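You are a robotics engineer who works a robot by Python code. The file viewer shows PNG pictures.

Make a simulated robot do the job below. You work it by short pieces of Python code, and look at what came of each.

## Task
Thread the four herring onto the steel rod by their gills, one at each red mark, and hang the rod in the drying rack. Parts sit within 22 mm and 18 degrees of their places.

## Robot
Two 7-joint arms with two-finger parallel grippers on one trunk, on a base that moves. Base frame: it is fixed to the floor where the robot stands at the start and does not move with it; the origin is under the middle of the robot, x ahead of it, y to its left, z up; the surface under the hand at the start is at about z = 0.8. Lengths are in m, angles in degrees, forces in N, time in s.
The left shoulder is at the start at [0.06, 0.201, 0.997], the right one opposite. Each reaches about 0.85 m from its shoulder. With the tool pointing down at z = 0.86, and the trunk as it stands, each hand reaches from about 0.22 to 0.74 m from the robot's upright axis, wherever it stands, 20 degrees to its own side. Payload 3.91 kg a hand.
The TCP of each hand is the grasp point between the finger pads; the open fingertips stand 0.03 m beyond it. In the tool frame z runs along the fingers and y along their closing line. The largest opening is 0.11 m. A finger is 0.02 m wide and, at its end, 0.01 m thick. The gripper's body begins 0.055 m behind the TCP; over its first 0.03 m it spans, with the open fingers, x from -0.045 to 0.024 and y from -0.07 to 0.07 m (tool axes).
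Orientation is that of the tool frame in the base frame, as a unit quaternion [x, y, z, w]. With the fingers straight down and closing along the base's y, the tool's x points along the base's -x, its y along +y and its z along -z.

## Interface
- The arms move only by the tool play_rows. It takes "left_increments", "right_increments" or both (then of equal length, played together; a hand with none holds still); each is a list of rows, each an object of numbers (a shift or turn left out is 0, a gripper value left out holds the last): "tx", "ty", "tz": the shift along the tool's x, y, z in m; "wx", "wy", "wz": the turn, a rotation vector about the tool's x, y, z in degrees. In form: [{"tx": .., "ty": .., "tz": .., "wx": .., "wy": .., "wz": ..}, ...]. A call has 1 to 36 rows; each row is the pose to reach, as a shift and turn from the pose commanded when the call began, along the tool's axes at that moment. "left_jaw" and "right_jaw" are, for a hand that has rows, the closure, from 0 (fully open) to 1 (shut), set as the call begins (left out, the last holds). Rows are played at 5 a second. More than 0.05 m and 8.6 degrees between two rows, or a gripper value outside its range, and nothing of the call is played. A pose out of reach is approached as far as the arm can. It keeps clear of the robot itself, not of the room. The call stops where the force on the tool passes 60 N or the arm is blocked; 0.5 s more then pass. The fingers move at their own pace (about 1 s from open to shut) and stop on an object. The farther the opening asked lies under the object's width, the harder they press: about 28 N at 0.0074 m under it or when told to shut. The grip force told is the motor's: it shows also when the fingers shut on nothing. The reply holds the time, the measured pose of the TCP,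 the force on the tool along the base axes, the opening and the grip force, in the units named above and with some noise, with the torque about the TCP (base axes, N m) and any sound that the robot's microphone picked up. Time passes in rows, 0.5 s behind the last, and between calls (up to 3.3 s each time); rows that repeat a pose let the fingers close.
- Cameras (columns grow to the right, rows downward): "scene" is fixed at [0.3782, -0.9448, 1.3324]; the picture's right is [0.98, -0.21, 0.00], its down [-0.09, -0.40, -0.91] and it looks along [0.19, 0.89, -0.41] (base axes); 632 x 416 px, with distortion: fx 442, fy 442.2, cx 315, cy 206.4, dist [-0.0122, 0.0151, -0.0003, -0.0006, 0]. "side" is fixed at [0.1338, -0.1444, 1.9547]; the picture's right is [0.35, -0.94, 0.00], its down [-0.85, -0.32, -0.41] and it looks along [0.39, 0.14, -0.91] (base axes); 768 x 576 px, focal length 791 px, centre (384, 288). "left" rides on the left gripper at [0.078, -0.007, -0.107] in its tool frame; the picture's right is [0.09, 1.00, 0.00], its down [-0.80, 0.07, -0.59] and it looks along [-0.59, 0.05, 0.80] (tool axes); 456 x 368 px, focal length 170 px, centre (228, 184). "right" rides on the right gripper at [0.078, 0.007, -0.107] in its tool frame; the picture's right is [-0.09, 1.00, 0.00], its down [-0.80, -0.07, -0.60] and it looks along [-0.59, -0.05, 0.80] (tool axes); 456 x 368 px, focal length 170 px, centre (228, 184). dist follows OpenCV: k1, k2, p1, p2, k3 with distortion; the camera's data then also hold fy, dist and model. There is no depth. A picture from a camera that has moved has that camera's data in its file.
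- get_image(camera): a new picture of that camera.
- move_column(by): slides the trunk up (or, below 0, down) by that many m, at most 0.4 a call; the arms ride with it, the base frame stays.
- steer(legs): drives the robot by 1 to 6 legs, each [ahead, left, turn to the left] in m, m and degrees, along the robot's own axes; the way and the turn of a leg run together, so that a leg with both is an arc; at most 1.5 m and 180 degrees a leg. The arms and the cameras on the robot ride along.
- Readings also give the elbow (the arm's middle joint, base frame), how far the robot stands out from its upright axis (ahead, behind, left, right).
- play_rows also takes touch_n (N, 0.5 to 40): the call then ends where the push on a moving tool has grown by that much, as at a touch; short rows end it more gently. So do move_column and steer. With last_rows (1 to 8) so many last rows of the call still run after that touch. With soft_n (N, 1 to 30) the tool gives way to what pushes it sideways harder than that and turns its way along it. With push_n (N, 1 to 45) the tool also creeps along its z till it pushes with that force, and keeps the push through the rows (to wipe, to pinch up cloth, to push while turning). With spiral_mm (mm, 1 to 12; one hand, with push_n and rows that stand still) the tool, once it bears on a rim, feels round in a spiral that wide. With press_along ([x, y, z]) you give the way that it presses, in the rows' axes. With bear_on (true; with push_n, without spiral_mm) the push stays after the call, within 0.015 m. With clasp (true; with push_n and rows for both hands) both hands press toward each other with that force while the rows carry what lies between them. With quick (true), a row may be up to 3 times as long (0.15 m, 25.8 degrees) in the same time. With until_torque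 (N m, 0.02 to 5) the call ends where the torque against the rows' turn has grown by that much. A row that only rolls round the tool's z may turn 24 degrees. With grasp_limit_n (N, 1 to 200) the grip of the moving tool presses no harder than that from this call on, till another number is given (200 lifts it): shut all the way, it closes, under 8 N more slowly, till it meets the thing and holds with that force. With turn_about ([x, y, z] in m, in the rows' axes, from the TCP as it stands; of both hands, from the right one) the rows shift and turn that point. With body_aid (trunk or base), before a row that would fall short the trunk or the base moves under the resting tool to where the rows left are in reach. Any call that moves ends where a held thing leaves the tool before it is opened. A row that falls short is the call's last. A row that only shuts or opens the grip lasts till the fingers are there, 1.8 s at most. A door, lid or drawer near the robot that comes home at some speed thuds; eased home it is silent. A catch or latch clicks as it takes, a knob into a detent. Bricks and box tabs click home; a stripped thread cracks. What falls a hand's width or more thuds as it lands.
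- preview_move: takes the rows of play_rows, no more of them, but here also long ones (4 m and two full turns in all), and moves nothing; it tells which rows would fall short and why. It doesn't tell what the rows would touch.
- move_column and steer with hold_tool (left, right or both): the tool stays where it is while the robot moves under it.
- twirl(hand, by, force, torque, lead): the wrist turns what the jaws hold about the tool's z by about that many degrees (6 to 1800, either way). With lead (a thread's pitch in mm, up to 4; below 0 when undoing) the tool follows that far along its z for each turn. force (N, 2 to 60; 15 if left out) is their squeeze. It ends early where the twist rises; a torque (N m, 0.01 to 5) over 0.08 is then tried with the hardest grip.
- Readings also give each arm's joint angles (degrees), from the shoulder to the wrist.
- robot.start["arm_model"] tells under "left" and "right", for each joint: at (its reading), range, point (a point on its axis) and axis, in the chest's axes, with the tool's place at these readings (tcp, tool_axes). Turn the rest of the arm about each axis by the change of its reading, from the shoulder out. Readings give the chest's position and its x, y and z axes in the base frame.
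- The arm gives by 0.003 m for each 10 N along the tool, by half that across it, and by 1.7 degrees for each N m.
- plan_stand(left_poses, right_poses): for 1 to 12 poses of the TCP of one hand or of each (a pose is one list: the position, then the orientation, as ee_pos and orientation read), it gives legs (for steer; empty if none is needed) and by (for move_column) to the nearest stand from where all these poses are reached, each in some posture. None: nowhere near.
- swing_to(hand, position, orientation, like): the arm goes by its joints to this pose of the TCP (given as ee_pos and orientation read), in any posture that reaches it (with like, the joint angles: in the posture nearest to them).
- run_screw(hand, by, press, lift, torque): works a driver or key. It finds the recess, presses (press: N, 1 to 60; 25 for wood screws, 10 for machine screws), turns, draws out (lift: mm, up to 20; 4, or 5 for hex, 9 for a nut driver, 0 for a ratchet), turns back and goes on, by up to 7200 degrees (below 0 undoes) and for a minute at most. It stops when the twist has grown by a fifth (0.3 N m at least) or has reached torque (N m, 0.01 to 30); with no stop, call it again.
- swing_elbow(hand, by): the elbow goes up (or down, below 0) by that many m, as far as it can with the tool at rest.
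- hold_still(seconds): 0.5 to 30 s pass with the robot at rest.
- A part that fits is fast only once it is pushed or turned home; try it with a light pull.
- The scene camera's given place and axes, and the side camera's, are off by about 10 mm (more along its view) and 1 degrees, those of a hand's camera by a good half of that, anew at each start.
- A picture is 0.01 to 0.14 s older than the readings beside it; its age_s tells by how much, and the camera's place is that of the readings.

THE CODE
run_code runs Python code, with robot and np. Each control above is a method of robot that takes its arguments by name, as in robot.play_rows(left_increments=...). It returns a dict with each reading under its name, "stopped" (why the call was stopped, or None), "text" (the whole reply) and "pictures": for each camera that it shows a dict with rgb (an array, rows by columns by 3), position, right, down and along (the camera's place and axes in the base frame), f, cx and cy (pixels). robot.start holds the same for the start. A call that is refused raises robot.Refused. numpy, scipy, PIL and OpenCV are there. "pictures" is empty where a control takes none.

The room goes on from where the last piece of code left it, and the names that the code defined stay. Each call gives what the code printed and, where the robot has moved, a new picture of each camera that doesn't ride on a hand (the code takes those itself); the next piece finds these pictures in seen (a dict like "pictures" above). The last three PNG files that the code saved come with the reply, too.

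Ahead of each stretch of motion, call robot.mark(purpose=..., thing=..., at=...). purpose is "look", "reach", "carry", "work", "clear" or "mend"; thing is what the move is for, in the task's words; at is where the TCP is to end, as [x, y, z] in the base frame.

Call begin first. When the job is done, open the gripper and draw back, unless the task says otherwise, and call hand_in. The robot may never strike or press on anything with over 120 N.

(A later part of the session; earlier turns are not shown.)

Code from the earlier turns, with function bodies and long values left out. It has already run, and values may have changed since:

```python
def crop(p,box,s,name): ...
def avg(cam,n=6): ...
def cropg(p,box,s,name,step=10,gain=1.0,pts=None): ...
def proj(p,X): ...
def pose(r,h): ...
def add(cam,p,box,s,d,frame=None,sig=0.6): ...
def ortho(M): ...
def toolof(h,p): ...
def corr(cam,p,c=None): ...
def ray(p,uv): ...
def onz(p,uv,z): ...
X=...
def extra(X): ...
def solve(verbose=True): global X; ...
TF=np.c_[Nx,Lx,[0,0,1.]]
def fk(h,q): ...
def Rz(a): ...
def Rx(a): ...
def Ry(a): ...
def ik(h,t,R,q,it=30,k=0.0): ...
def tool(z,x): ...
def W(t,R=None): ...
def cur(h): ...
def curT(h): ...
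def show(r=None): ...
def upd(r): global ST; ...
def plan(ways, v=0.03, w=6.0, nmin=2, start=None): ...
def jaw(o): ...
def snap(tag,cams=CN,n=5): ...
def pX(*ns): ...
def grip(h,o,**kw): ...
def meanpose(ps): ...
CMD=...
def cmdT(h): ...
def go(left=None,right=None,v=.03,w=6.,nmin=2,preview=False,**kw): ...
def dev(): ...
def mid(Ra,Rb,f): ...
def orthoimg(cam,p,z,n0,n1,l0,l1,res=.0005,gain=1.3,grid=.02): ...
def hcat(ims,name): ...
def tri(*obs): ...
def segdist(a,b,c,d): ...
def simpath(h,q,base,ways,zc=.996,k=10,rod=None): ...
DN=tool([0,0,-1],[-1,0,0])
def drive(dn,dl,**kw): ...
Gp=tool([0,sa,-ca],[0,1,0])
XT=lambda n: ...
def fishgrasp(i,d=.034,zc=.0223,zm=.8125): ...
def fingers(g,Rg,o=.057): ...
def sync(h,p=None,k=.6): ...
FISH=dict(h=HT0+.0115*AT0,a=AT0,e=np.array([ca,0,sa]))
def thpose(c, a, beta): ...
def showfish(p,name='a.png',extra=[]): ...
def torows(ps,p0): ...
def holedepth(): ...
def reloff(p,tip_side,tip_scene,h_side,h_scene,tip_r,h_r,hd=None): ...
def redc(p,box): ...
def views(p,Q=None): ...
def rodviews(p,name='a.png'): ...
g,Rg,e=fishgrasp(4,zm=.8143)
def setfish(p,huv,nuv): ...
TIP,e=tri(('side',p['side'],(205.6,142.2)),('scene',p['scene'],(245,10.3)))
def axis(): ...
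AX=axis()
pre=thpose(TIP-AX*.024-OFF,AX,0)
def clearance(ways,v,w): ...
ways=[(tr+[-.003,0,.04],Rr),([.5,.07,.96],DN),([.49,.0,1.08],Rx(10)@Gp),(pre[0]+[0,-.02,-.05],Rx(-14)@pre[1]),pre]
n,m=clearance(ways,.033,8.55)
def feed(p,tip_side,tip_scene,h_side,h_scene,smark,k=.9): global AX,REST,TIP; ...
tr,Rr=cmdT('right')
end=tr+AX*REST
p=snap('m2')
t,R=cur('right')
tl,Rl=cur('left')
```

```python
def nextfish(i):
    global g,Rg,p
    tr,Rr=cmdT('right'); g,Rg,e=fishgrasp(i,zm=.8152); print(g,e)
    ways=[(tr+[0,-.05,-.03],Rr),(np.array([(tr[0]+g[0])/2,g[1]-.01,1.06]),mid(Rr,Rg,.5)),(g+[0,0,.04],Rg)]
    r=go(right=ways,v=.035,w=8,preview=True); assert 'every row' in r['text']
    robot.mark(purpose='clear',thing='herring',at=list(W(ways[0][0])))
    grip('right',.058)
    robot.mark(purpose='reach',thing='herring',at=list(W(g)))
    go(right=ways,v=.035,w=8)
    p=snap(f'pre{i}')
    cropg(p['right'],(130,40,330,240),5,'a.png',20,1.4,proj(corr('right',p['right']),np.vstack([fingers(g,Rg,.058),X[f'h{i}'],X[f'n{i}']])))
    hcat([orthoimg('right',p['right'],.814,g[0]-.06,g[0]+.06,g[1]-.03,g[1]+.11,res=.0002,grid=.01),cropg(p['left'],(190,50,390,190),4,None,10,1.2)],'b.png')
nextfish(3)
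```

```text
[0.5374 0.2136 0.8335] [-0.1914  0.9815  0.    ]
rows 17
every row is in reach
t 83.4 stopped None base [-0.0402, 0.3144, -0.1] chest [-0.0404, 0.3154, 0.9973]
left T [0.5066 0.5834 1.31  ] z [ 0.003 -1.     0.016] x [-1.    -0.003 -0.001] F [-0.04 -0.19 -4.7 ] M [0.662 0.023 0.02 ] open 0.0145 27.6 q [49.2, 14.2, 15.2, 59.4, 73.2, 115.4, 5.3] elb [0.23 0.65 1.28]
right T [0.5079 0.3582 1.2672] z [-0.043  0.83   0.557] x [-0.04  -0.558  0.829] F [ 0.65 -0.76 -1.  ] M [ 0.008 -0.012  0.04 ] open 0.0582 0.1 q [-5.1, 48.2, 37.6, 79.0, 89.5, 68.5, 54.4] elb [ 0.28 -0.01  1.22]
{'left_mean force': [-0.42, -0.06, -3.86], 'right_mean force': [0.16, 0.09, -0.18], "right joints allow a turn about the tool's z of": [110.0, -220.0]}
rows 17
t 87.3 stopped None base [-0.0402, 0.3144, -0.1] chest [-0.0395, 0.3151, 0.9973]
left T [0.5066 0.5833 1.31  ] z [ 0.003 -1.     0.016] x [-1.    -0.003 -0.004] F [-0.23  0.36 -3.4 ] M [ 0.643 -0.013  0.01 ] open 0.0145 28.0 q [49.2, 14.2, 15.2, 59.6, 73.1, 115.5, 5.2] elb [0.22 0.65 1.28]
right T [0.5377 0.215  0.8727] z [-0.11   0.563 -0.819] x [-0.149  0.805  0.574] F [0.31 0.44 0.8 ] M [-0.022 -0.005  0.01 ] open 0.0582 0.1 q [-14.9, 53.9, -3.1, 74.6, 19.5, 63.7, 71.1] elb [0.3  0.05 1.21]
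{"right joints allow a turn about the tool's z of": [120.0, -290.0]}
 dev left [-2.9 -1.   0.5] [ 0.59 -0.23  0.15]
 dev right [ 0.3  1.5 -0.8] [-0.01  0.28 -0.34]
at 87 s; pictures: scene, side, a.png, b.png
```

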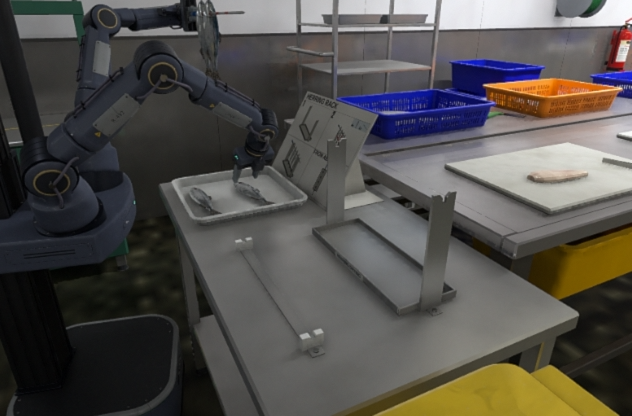

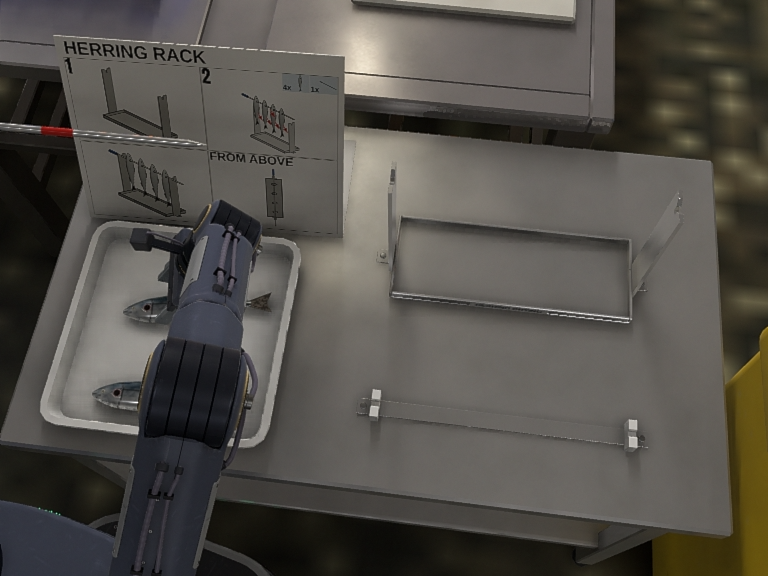

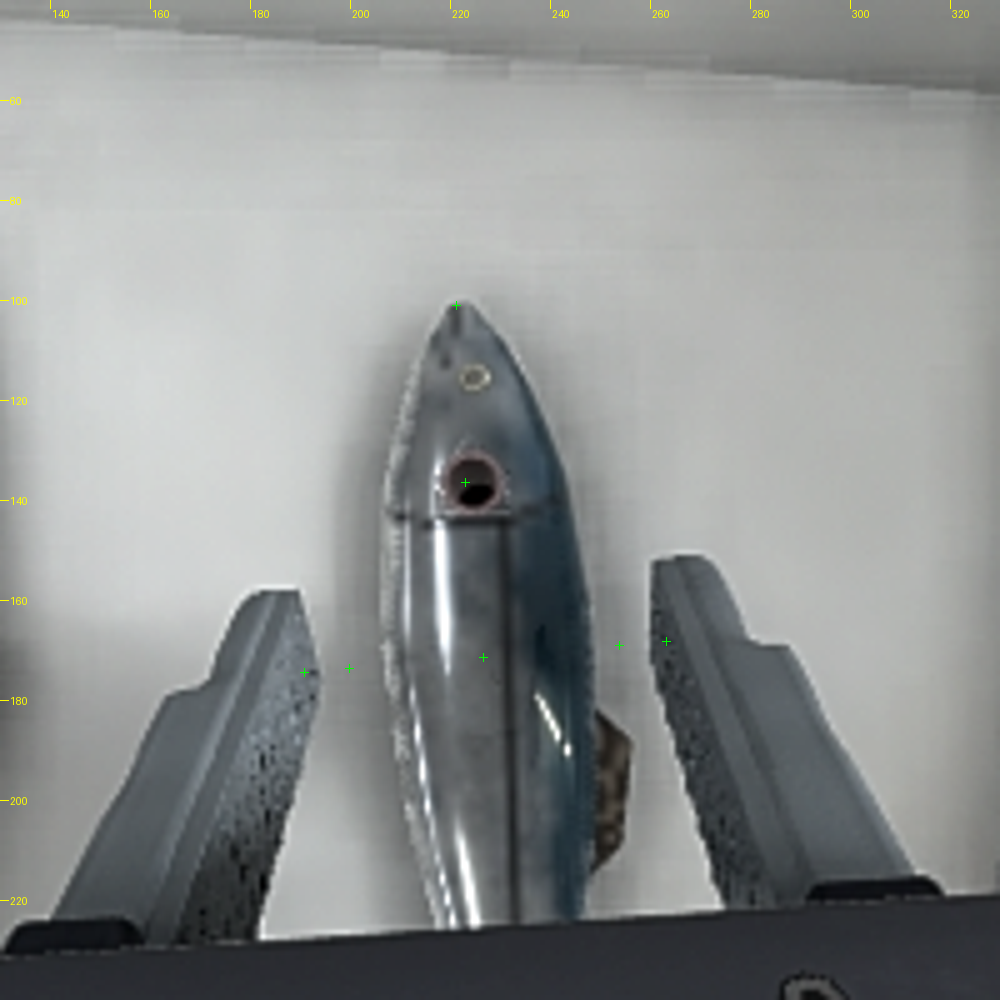

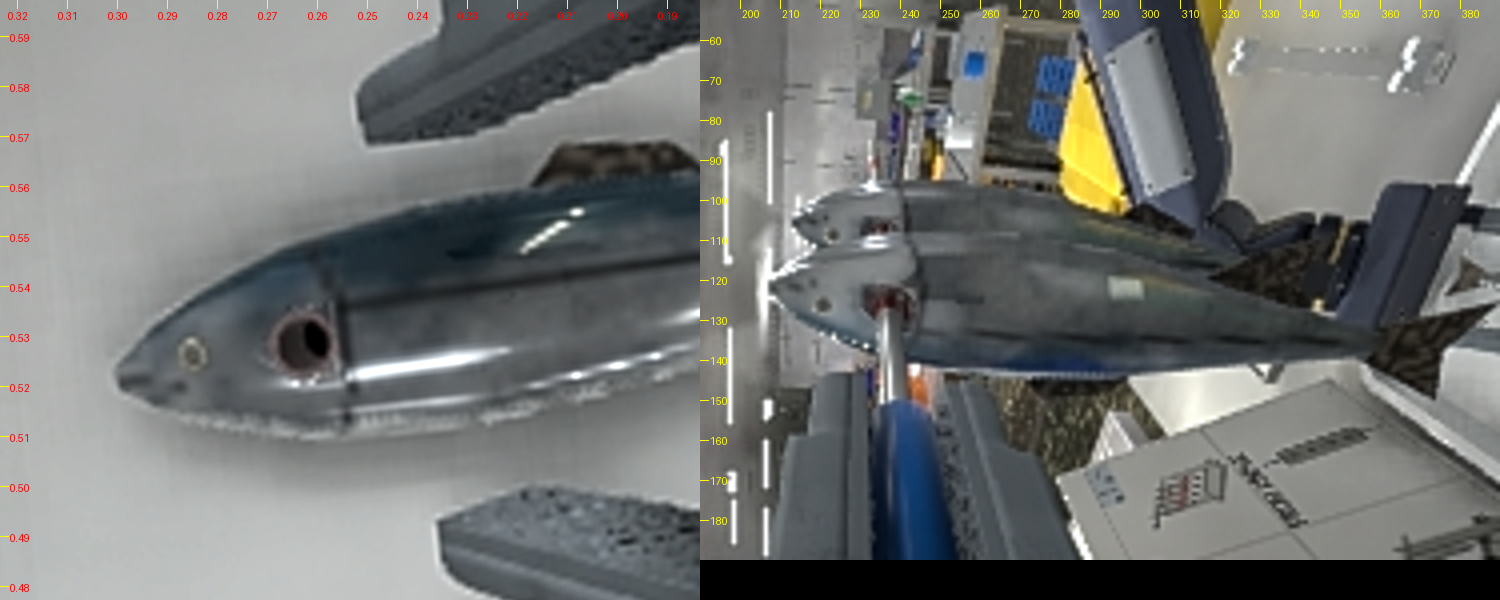

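```python
def pick(i,dg):
    global p
    sync('right',p,.7)
    go(right=[(g+dg,Rg)],v=.015)
    grip('right',0,grasp_limit_n=18)
    p=snap(f'grip{i}',['right','side','scene']); showfish(p)
    hcat([cropg(p['side'],(165,130,225,170),10,None,10,1.3),cropg(p['scene'],(200,0,260,40),10,None,10,1.0)],'b.png')
pick(3,np.array([.0005,.0005,0]))
```

```text
rows 5
t 88.7 stopped None base [-0.0402, 0.3144, -0.1] chest [-0.0397, 0.315, 0.9975]
left T [0.5062 0.5832 1.3102] z [ 0.003 -1.     0.016] x [-1.    -0.003 -0.004] F [-0.05  0.22 -4.1 ] M [0.648 0.006 0.03 ] open 0.0145 27.6 q [49.2, 14.2, 15.2, 59.6, 73.1, 115.5, 5.1] elb [0.22 0.65 1.28]
right T [0.5374 0.2138 0.8343] z [-0.113  0.561 -0.82 ] x [-0.162  0.804  0.573] F [-2.66 -0.42  5.1 ] M [ 0.013  0.058 -0.01 ] open 0.058 0.3 q [-13.3, 57.7, -2.8, 75.3, 19.6, 59.7, 68.0] elb [0.31 0.04 1.19]
{"right joints allow a turn about the tool's z of": [120.0, -280.0]}
 dev left [-3.3 -1.   0.7] [ 0.59 -0.23  0.15]
 dev right [-0.5 -0.3  0.8] [-0.07 -0.02  0.34]
t 89.9 stopped None base [-0.0402, 0.3144, -0.1] chest [-0.0397, 0.315, 0.9974]
left T [0.5065 0.5833 1.31  ] z [ 0.003 -1.     0.016] x [-1.    -0.003 -0.004] F [ 0.59 -0.55 -4.1 ] M [ 0.672 -0.02  -0.02 ] open 0.0145 27.8 q [49.2, 14.3, 15.2, 59.5, 73.1, 115.5, 5.2] elb [0.22 0.65 1.28]
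right T [0.5375 0.2137 0.8343] z [-0.11   0.561 -0.82 ] x [-0.161  0.804  0.572] F [-0.73 -0.96  5.8 ] M [ 0.01  -0.002 -0.03 ] open 0.0437 15.5 q [-13.2, 57.7, -2.7, 75.2, 19.7, 59.8, 67.9] elb [0.31 0.04 1.19]
{'left_mean force': [0.21, -0.02, -3.97], 'right_mean force': [-0.08, -0.55, 5.04], "right joints allow a turn about the tool's z of": [120.0, -280.0]}
at 90 s; pictures: scene, side, a.png, b.png
```

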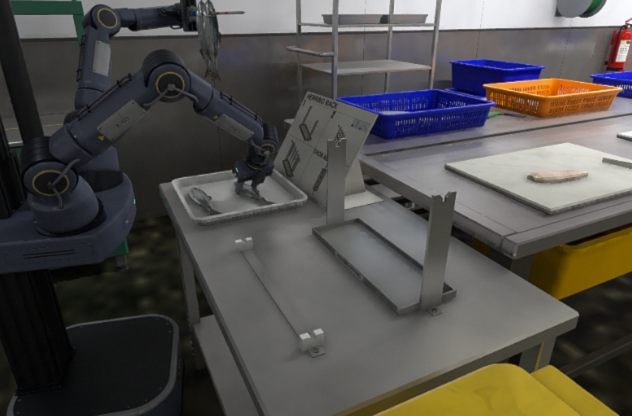

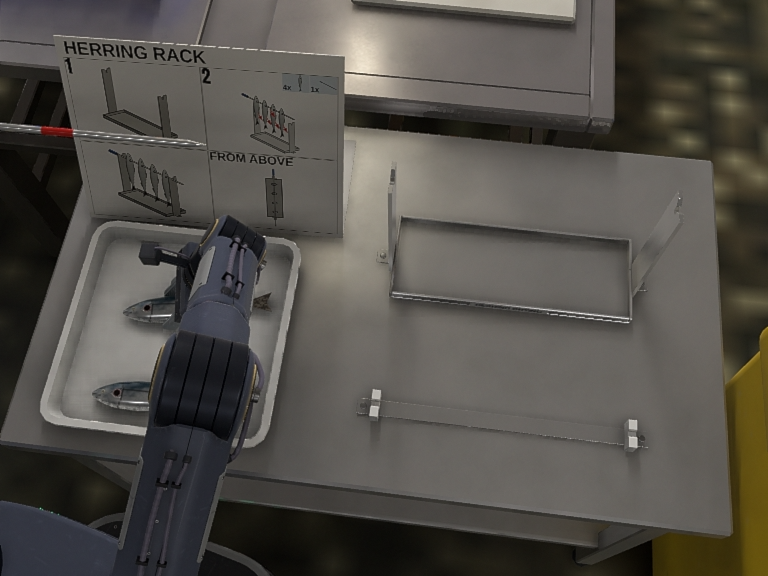

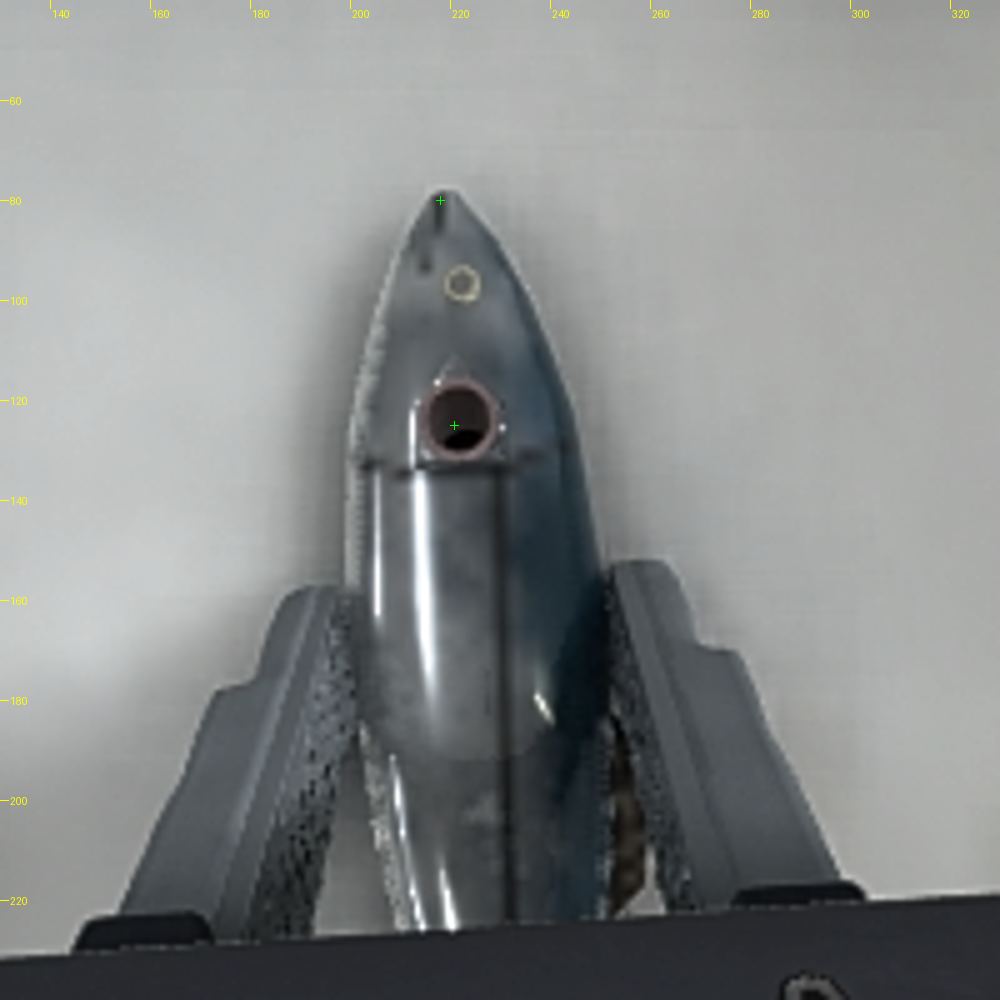

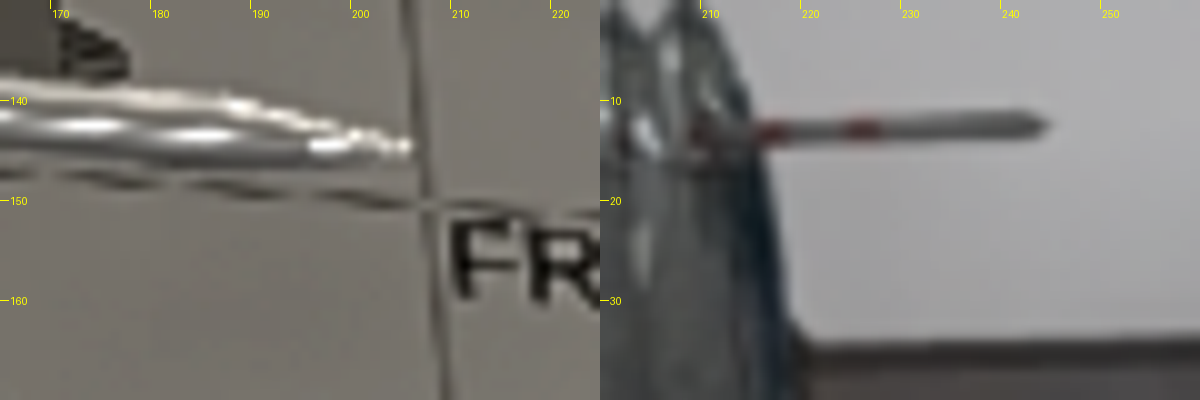

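```python
OFF=np.array([.0022,-.003,-.003])
def totip(tag,huv,nuv,tside,tscene):
    global TIP,AX,p
    setfish(p,huv,nuv)
    TIP,e=tri(('side',p['side'],tside),('scene',p['scene'],tscene)); AX=axis(); print(TIP,e,AX)
    pre=thpose(TIP-AX*.022-OFF,AX,0); tr,Rr=cmdT('right')
    ways=[(tr+[0,-.005,.05],Rr),(np.array([.7*pre[0][0]+.3*tr[0],.05,1.07]),mid(Rr,pre[1],.5)),(pre[0]+[0,-.012,-.06],Rx(-8)@pre[1]),pre]
    n,m=clearance(ways,.03,7); print(n,m); assert m>.005
    r=go(right=ways,v=.03,w=7,preview=True); assert 'every row' in r['text']
    robot.mark(purpose='carry',thing='herring',at=list(W(pre[0])))
    go(right=ways,v=.03,w=7)
    p=snap(tag); views(p)
totip('line3',(221.8,123.5),(218.7,77.7),(206.3,145.0),(245,12.4))
```

```text
{'h': array([0.0279, 0.0004, 0.0429]), 'a': array([-0.5741,  0.0025,  0.8188]), 'e': array([ 0.8188, -0.0024,  0.5741])}
[0.5125 0.0536 1.3153] [np.float64(0.1), np.float64(0.1)] [-0.0079  0.9999 -0.009 ]
21 0.00730996813552464
rows 21
every row is in reach
rows 21
t 95.0 stopped None base [-0.0402, 0.3144, -0.1] chest [-0.0386, 0.3143, 0.9974]
left T [0.5065 0.5825 1.3102] z [ 0.003 -1.     0.016] x [-1.    -0.003 -0.004] F [-0.56  0.23 -3.7 ] M [0.652 0.026 0.02 ] open 0.0145 27.6 q [49.2, 14.2, 15.2, 59.5, 73.1, 115.5, 5.2] elb [0.22 0.65 1.28]
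right T [0.5086 0.0164 1.2705] z [-0.012  0.826  0.564] x [ 0.01  -0.564  0.826] F [-0.04  0.73 -0.8 ] M [-0.029  0.007  0.   ] open 0.0434 14.7 q [25.0, 41.7, 30.0, 62.7, 83.4, 102.1, 87.7] elb [ 0.21 -0.11  1.2 ]
{"right joints allow a turn about the tool's z of": [80.0, -260.0]}
 dev left [-3.  -1.8  0.7] [ 0.59 -0.23  0.15]
 dev right [-1.5  1.4 -0.7] [-0.2  -0.05  0.29]
at 95 s; pictures: scene, side, a.png, b.png
```

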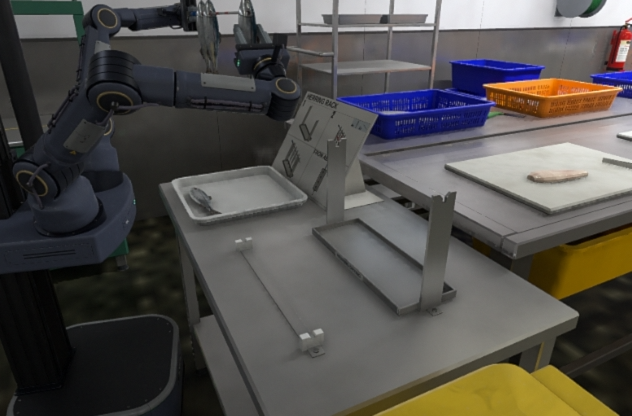

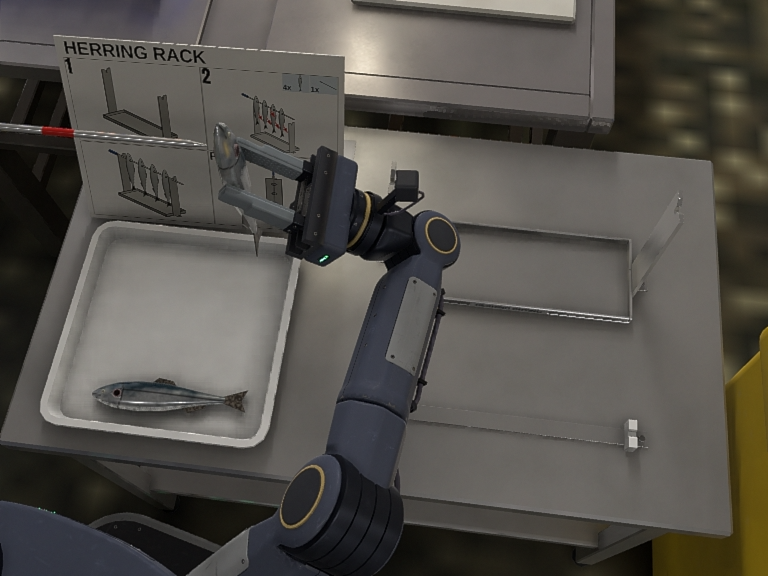

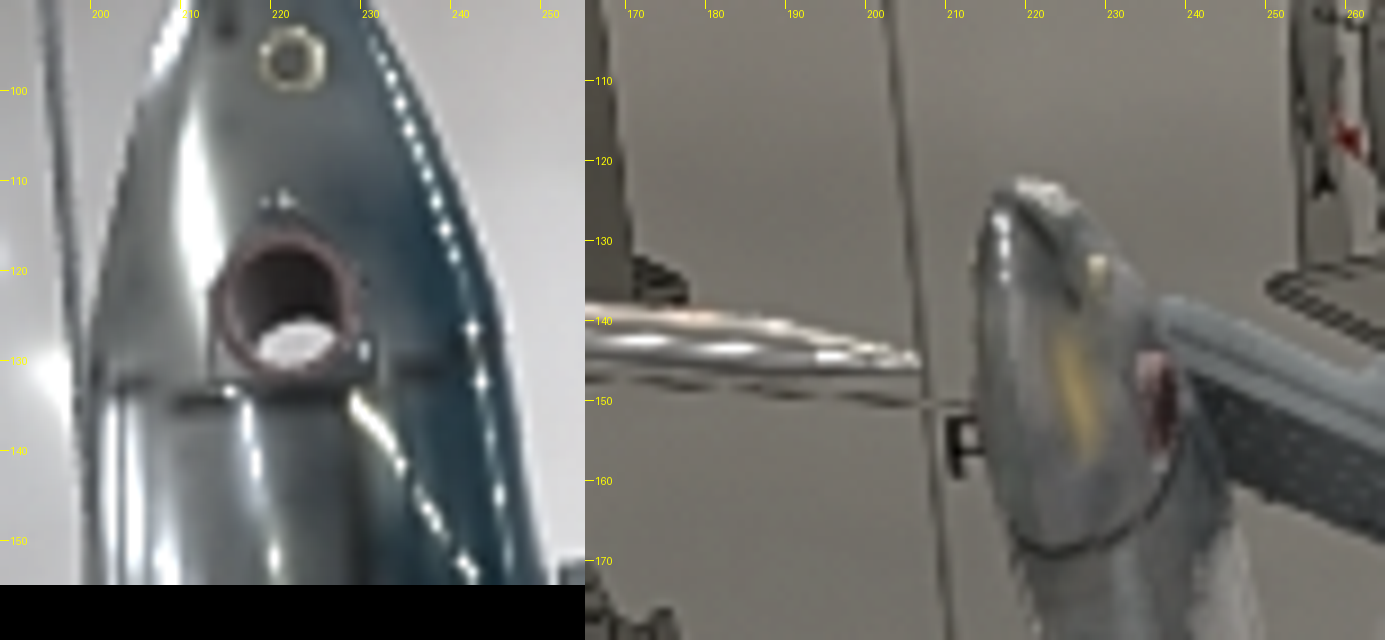

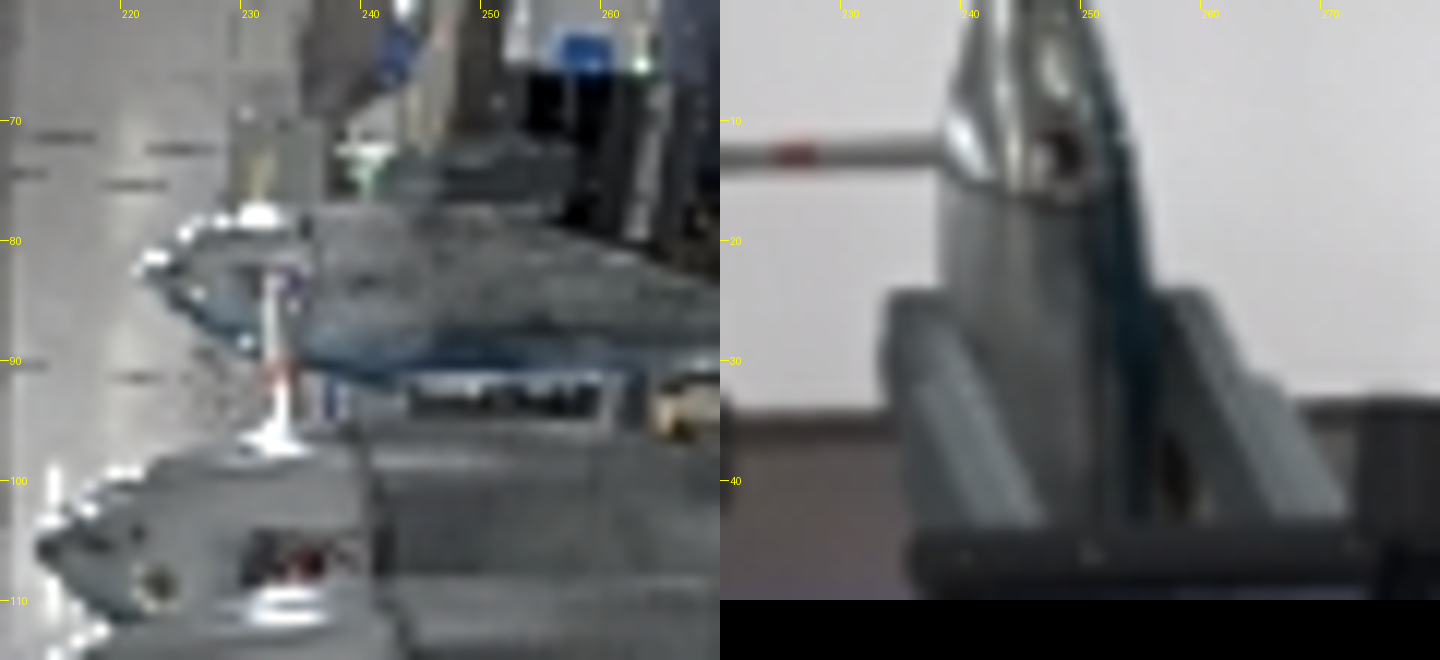

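```python
feed(p,(207,145.2),(245,12.4),(237.3,150.6),(248.7,12.9),.234,k=.6)
p=snap('in3'); views(p)
```

```text
[0.5123 0.0529 1.3153] [np.float64(0.1), np.float64(0.1)] [0.5108 0.0234 1.3142] [np.float64(0.4), np.float64(0.4)] [ 1.4756 29.5022  1.042 ] [1.696  0.0245 1.308 ]
rows 14
t 98.1 stopped None base [-0.0402, 0.3144, -0.1] chest [-0.0386, 0.3145, 0.9974]
left T [0.5065 0.5826 1.3102] z [ 0.003 -1.     0.016] x [-1.    -0.003 -0.004] F [-0.61  0.04 -3.1 ] M [ 0.652  0.026 -0.01 ] open 0.0145 28.1 q [49.2, 14.3, 15.2, 59.5, 73.1, 115.5, 5.2] elb [0.22 0.65 1.28]
right T [0.5106 0.0659 1.2718] z [-0.015  0.826  0.563] x [ 0.01  -0.563  0.826] F [ 0.19  0.37 -0.3 ] M [-0.026 -0.025 -0.01 ] open 0.0434 14.1 q [21.6, 40.1, 30.8, 68.7, 83.6, 97.3, 82.3] elb [ 0.21 -0.1   1.21]
{"right joints allow a turn about the tool's z of": [90.0, -250.0]}
 dev left [-2.9 -1.6  0.7] [ 0.59 -0.23  0.15]
 dev right [-0.1  0.8  0.3] [-0.25 -0.15  0.44]
at 98 s; pictures: scene, side, a.png, b.png
```

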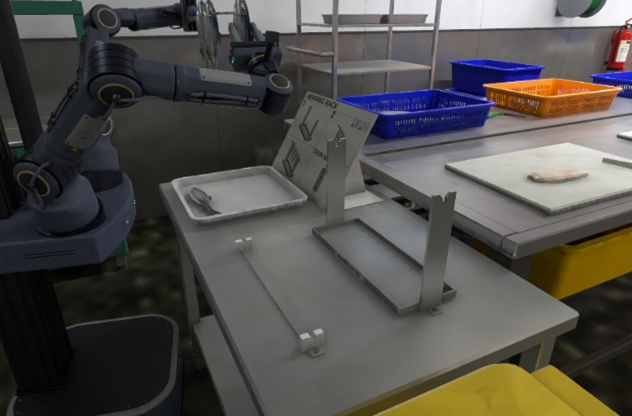

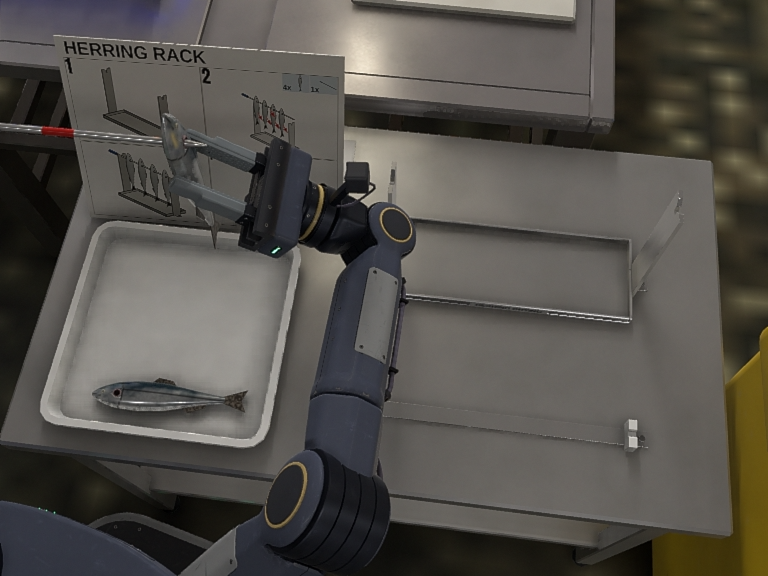

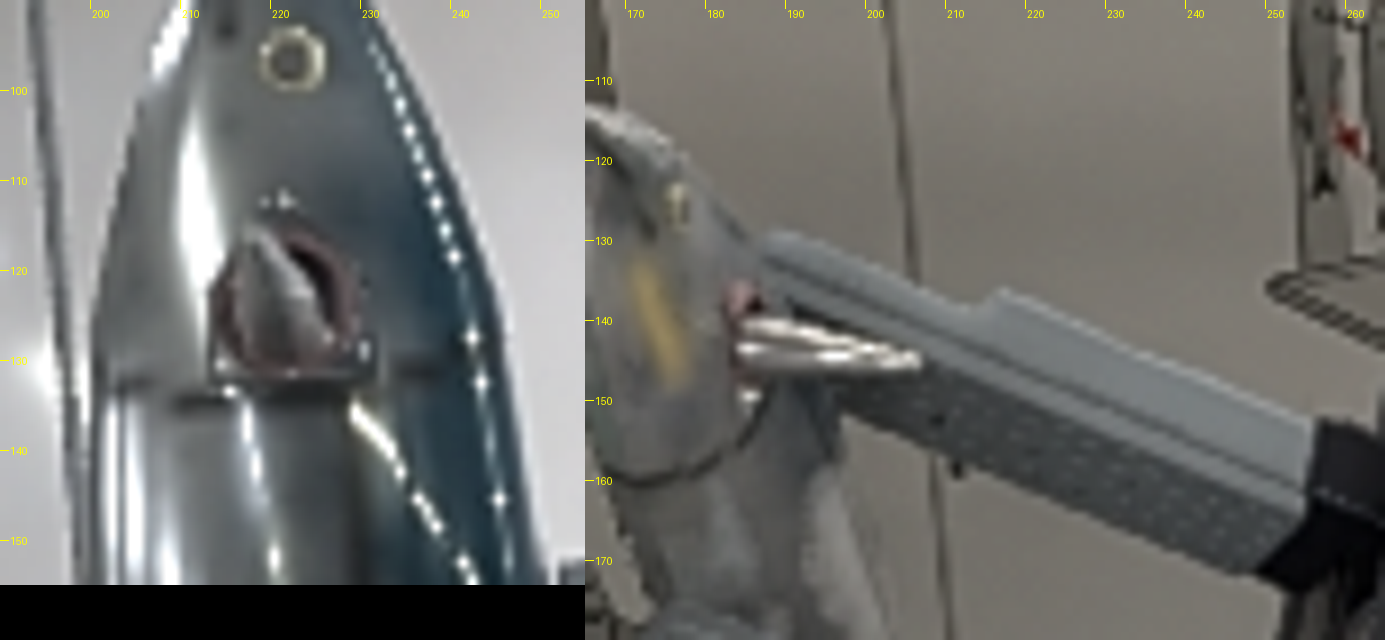

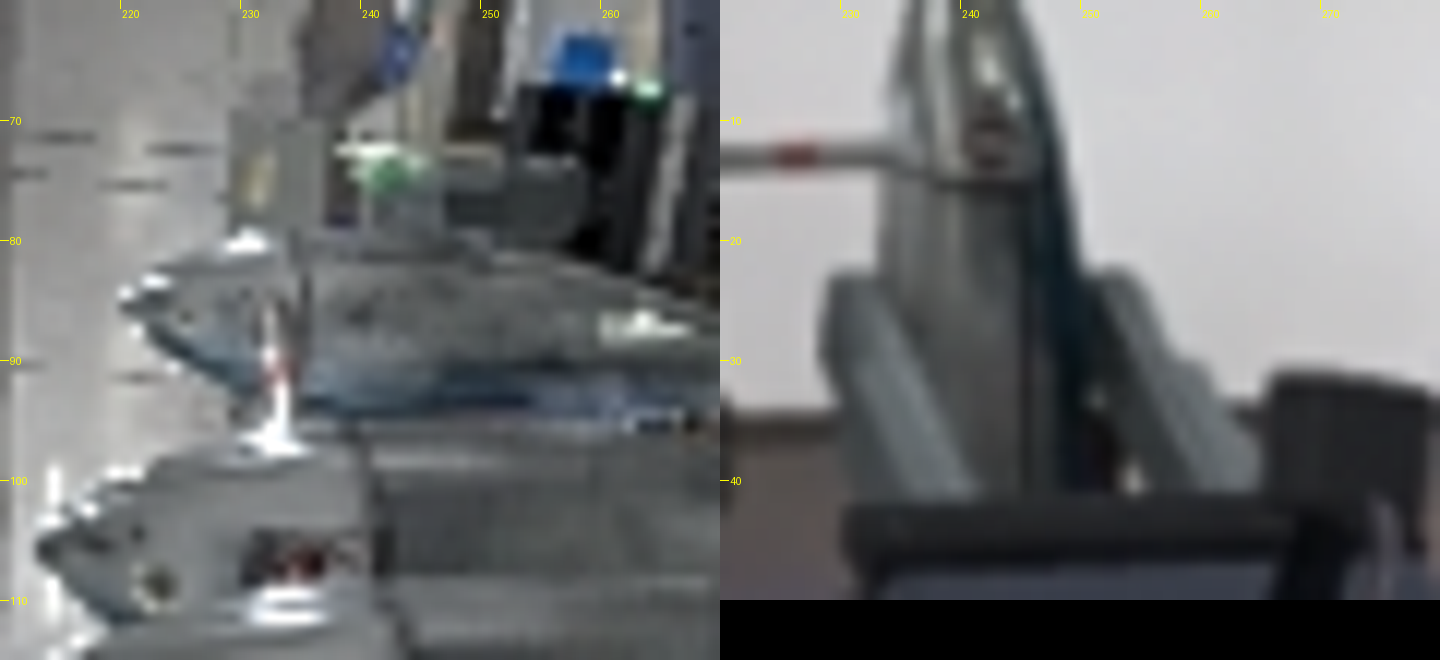

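```python
tr,Rr=cmdT('right'); end=tr+AX*(REST+.001)
go(right=[(end-AX*.03+[-.0005,0,-.0028],Rr),(end+[-.0003,0,-.007],Rr)],v=.018)
p=snap('m3'); rodviews(p)
t,R=cur('right'); tl,Rl=cur('left'); print('hole in left tool',Rl.T@(t+R@FISH['h']-tl))
```

```text
rows 15
t 101.9 stopped None base [-0.0402, 0.3144, -0.1] chest [-0.0393, 0.3148, 0.9982]
left T [0.5063 0.5832 1.3095] z [-0.004 -1.     0.004] x [-1.     0.004 -0.001] F [-0.74 -0.55 -4.6 ] M [ 0.893  0.002 -0.16 ] open 0.0145 27.4 q [49.0, 14.4, 15.2, 58.9, 72.5, 115.8, 5.5] elb [0.22 0.65 1.28]
right T [0.5076 0.2677 1.2611] z [-0.013  0.826  0.563] x [ 0.011 -0.563  0.826] F [ 0.4   0.83 -0.7 ] M [-0.023  0.036 -0.02 ] open 0.0434 14.4 q [3.9, 41.9, 33.8, 83.0, 89.3, 77.6, 61.7] elb [ 0.24 -0.04  1.23]
{"right joints allow a turn about the tool's z of": [110.0, -230.0]}
 dev left [-3.2 -1.   0. ] [ 1.26 -0.06 -0.25]
 dev right [-1.3 -1.3 -1.6] [-0.23 -0.01  0.37]
hole in left tool [-0.0029  0.0025  0.2958]
at 102 s; pictures: scene, side, a.png
```

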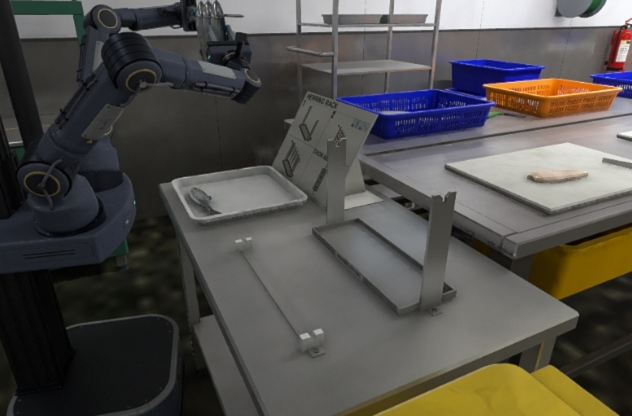

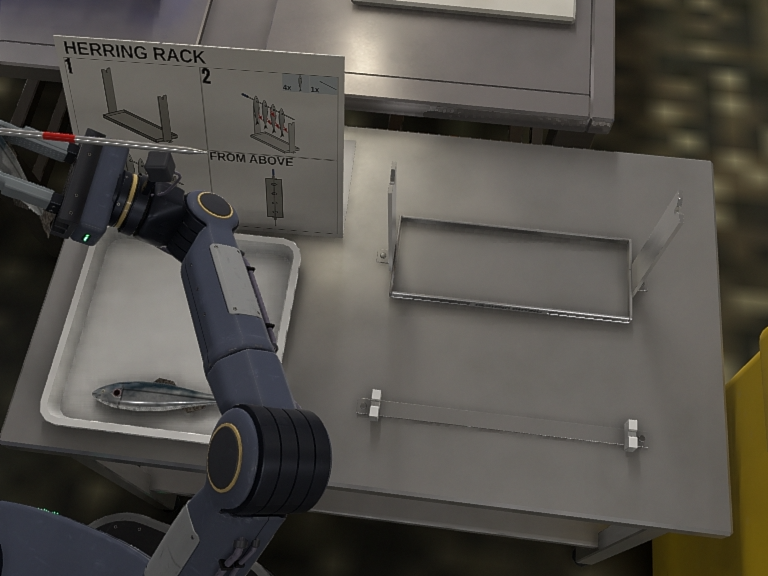

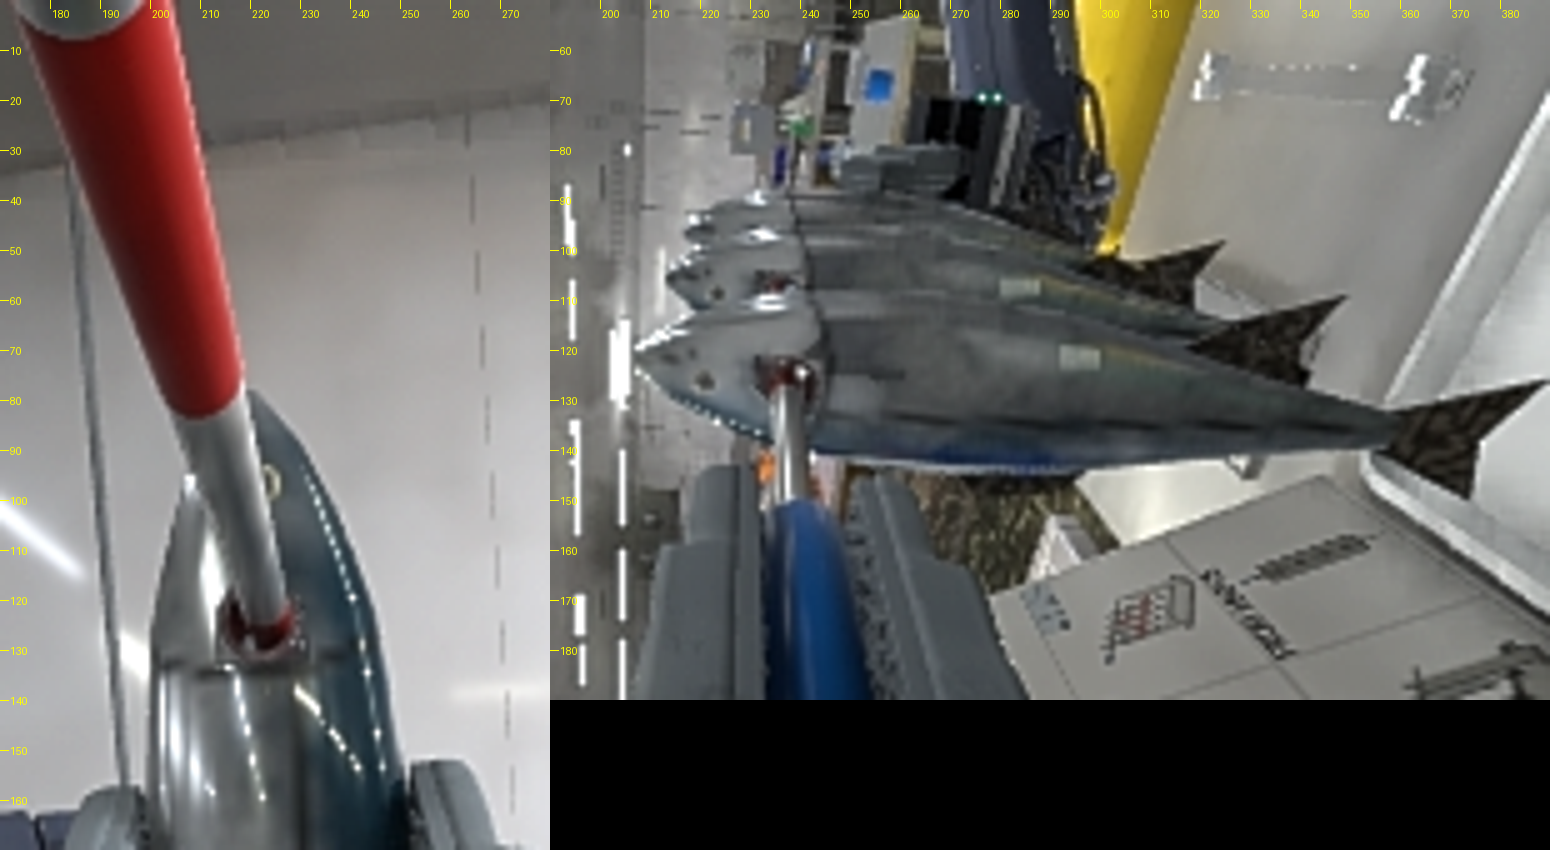

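```python
nextfish(1)
```

```text
[0.395  0.2245 0.8335] [-0.072   0.9974  0.    ]
rows 16
every row is in reach
t 102.7 stopped None base [-0.0402, 0.3144, -0.1] chest [-0.0393, 0.3148, 0.9982]
left T [0.5065 0.5833 1.3095] z [ 0.001 -1.     0.002] x [-1.    -0.001 -0.001] F [ 0.17 -0.14 -4.4 ] M [ 1.004 -0.003  0.04 ] open 0.0145 28.0 q [49.0, 14.3, 15.1, 59.0, 72.4, 115.6, 5.5] elb [0.23 0.65 1.28]
right T [0.5067 0.2676 1.2627] z [-0.015  0.823  0.568] x [ 0.009 -0.568  0.823] F [-0.35  0.28  0.2 ] M [0.   0.   0.01] open 0.0586 0.0 q [4.0, 42.1, 33.9, 83.0, 89.5, 77.9, 61.4] elb [ 0.24 -0.04  1.23]
{'left_mean force': [-0.24, -0.36, -4.81], 'right_mean force': [0.33, -0.19, -0.63], "right joints allow a turn about the tool's z of": [110.0, -230.0]}
rows 16
t 107.0 stopped None base [-0.0402, 0.3144, -0.1] chest [-0.0395, 0.3149, 0.9982]
left T [0.5064 0.5833 1.3095] z [-0.002 -1.     0.002] x [-1.     0.002 -0.001] F [ 0.26  0.25 -5.3 ] M [ 1.007 -0.035  0.01 ] open 0.0145 28.5 q [49.0, 14.3, 15.2, 58.9, 72.4, 115.6, 5.5] elb [0.23 0.65 1.28]
right T [0.3947 0.2255 0.8718] z [-0.039  0.573 -0.818] x [-0.066  0.816  0.575] F [ 0.11 -0.43 -0.2 ] M [-0.005  0.022  0.   ] open 0.0586 0.0 q [-13.3, 35.1, 1.7, 112.8, 23.0, 40.4, 70.5] elb [0.22 0.02 1.27]
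{"right joints allow a turn about the tool's z of": [130.0, -320.0]}
 dev left [-3.1 -0.9  0. ] [ 1.42 -0.08 -0.09]
 dev right [-0.3  0.9 -1.7] [ 0.11 -0.32  0.24]
at 107 s; pictures: scene, side, a.png, b.png
```

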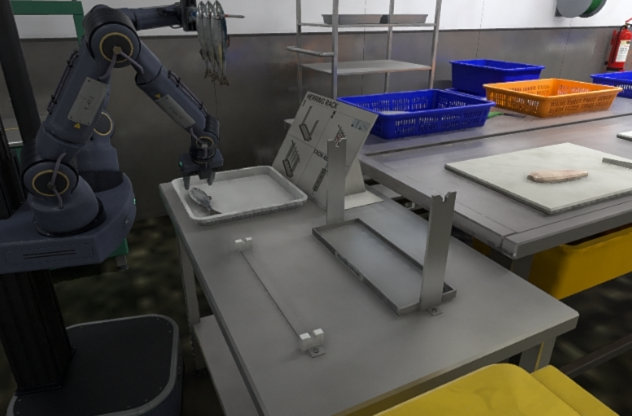

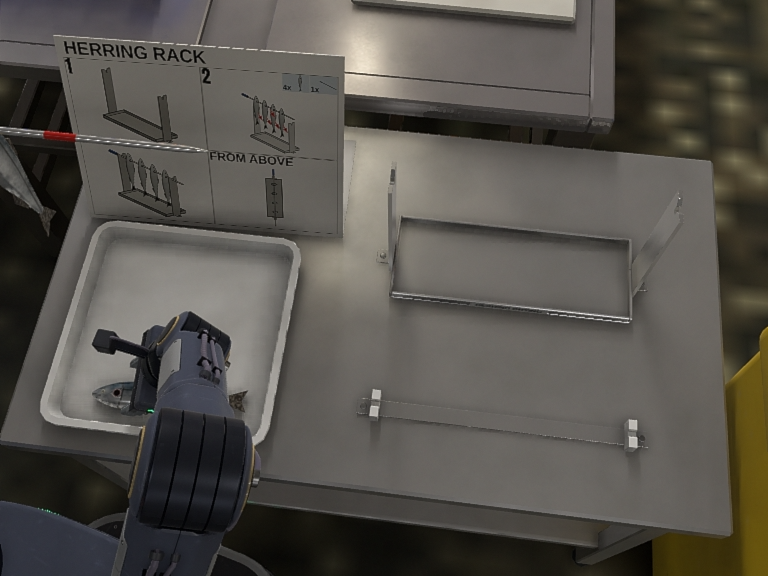

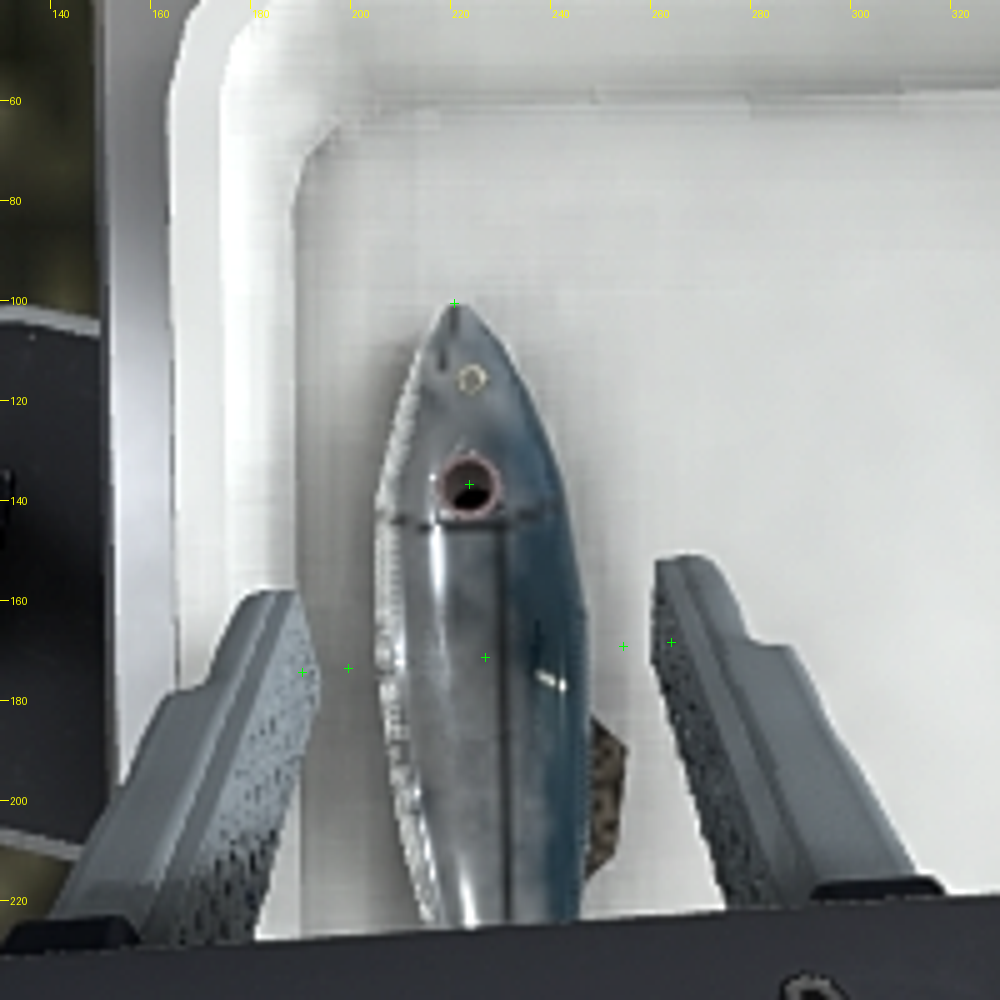

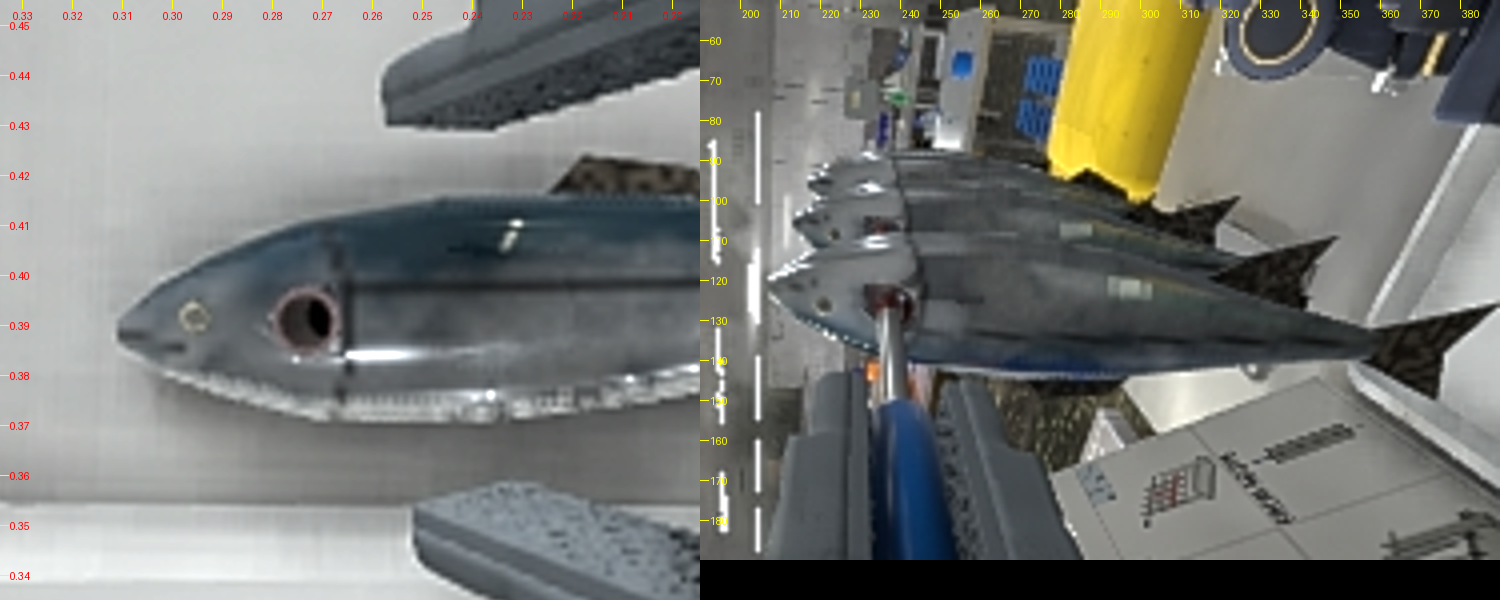

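```python
pick(1,np.array([0,0,.001]))
```

```text
rows 5
t 108.3 stopped None base [-0.0402, 0.3144, -0.1] chest [-0.0395, 0.3148, 0.9982]
left T [0.5064 0.5833 1.3095] z [-0.002 -1.     0.002] x [-1.     0.002 -0.001] F [ 0.79  0.33 -5.1 ] M [ 0.983 -0.009 -0.03 ] open 0.0145 27.9 q [49.0, 14.3, 15.2, 58.9, 72.4, 115.6, 5.5] elb [0.23 0.65 1.28]
right T [0.3956 0.2244 0.8335] z [-0.041  0.574 -0.818] x [-0.062  0.816  0.575] F [-0.08  0.12 -0.2 ] M [0.016 0.027 0.01 ] open 0.0586 0.1 q [-10.4, 40.3, 2.6, 113.4, 24.2, 35.4, 66.1] elb [0.24 0.01 1.25]
{"right joints allow a turn about the tool's z of": [140.0, -310.0]}
 dev left [-3.1 -0.9  0. ] [ 1.42 -0.08 -0.09]
 dev right [ 0.6 -0.2 -1. ] [ 0.12 -0.12  0.13]
t 109.5 stopped None base [-0.0402, 0.3144, -0.1] chest [-0.0395, 0.3148, 0.9982]
left T [0.5065 0.5833 1.3095] z [-0.002 -1.     0.002] x [-1.     0.002 -0.001] F [-0.01 -0.92 -5.  ] M [ 1.021  0.024 -0.03 ] open 0.0145 28.1 q [49.0, 14.3, 15.2, 58.9, 72.4, 115.6, 5.5] elb [0.23 0.65 1.28]
right T [0.3958 0.2244 0.8336] z [-0.044  0.57  -0.82 ] x [-0.058  0.818  0.572] F [-1.01  0.54 -0.2 ] M [-0.016 -0.027 -0.04 ] open 0.0438 15.4 q [-10.7, 40.3, 2.4, 113.2, 24.1, 35.7, 66.5] elb [0.24 0.01 1.26]
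{'left_mean force': [-0.16, -0.1, -5.15], 'right_mean force': [0.29, -0.24, 0.23], "right joints allow a turn about the tool's z of": [140.0, -310.0]}
at 110 s; pictures: scene, side, a.png, b.png
```

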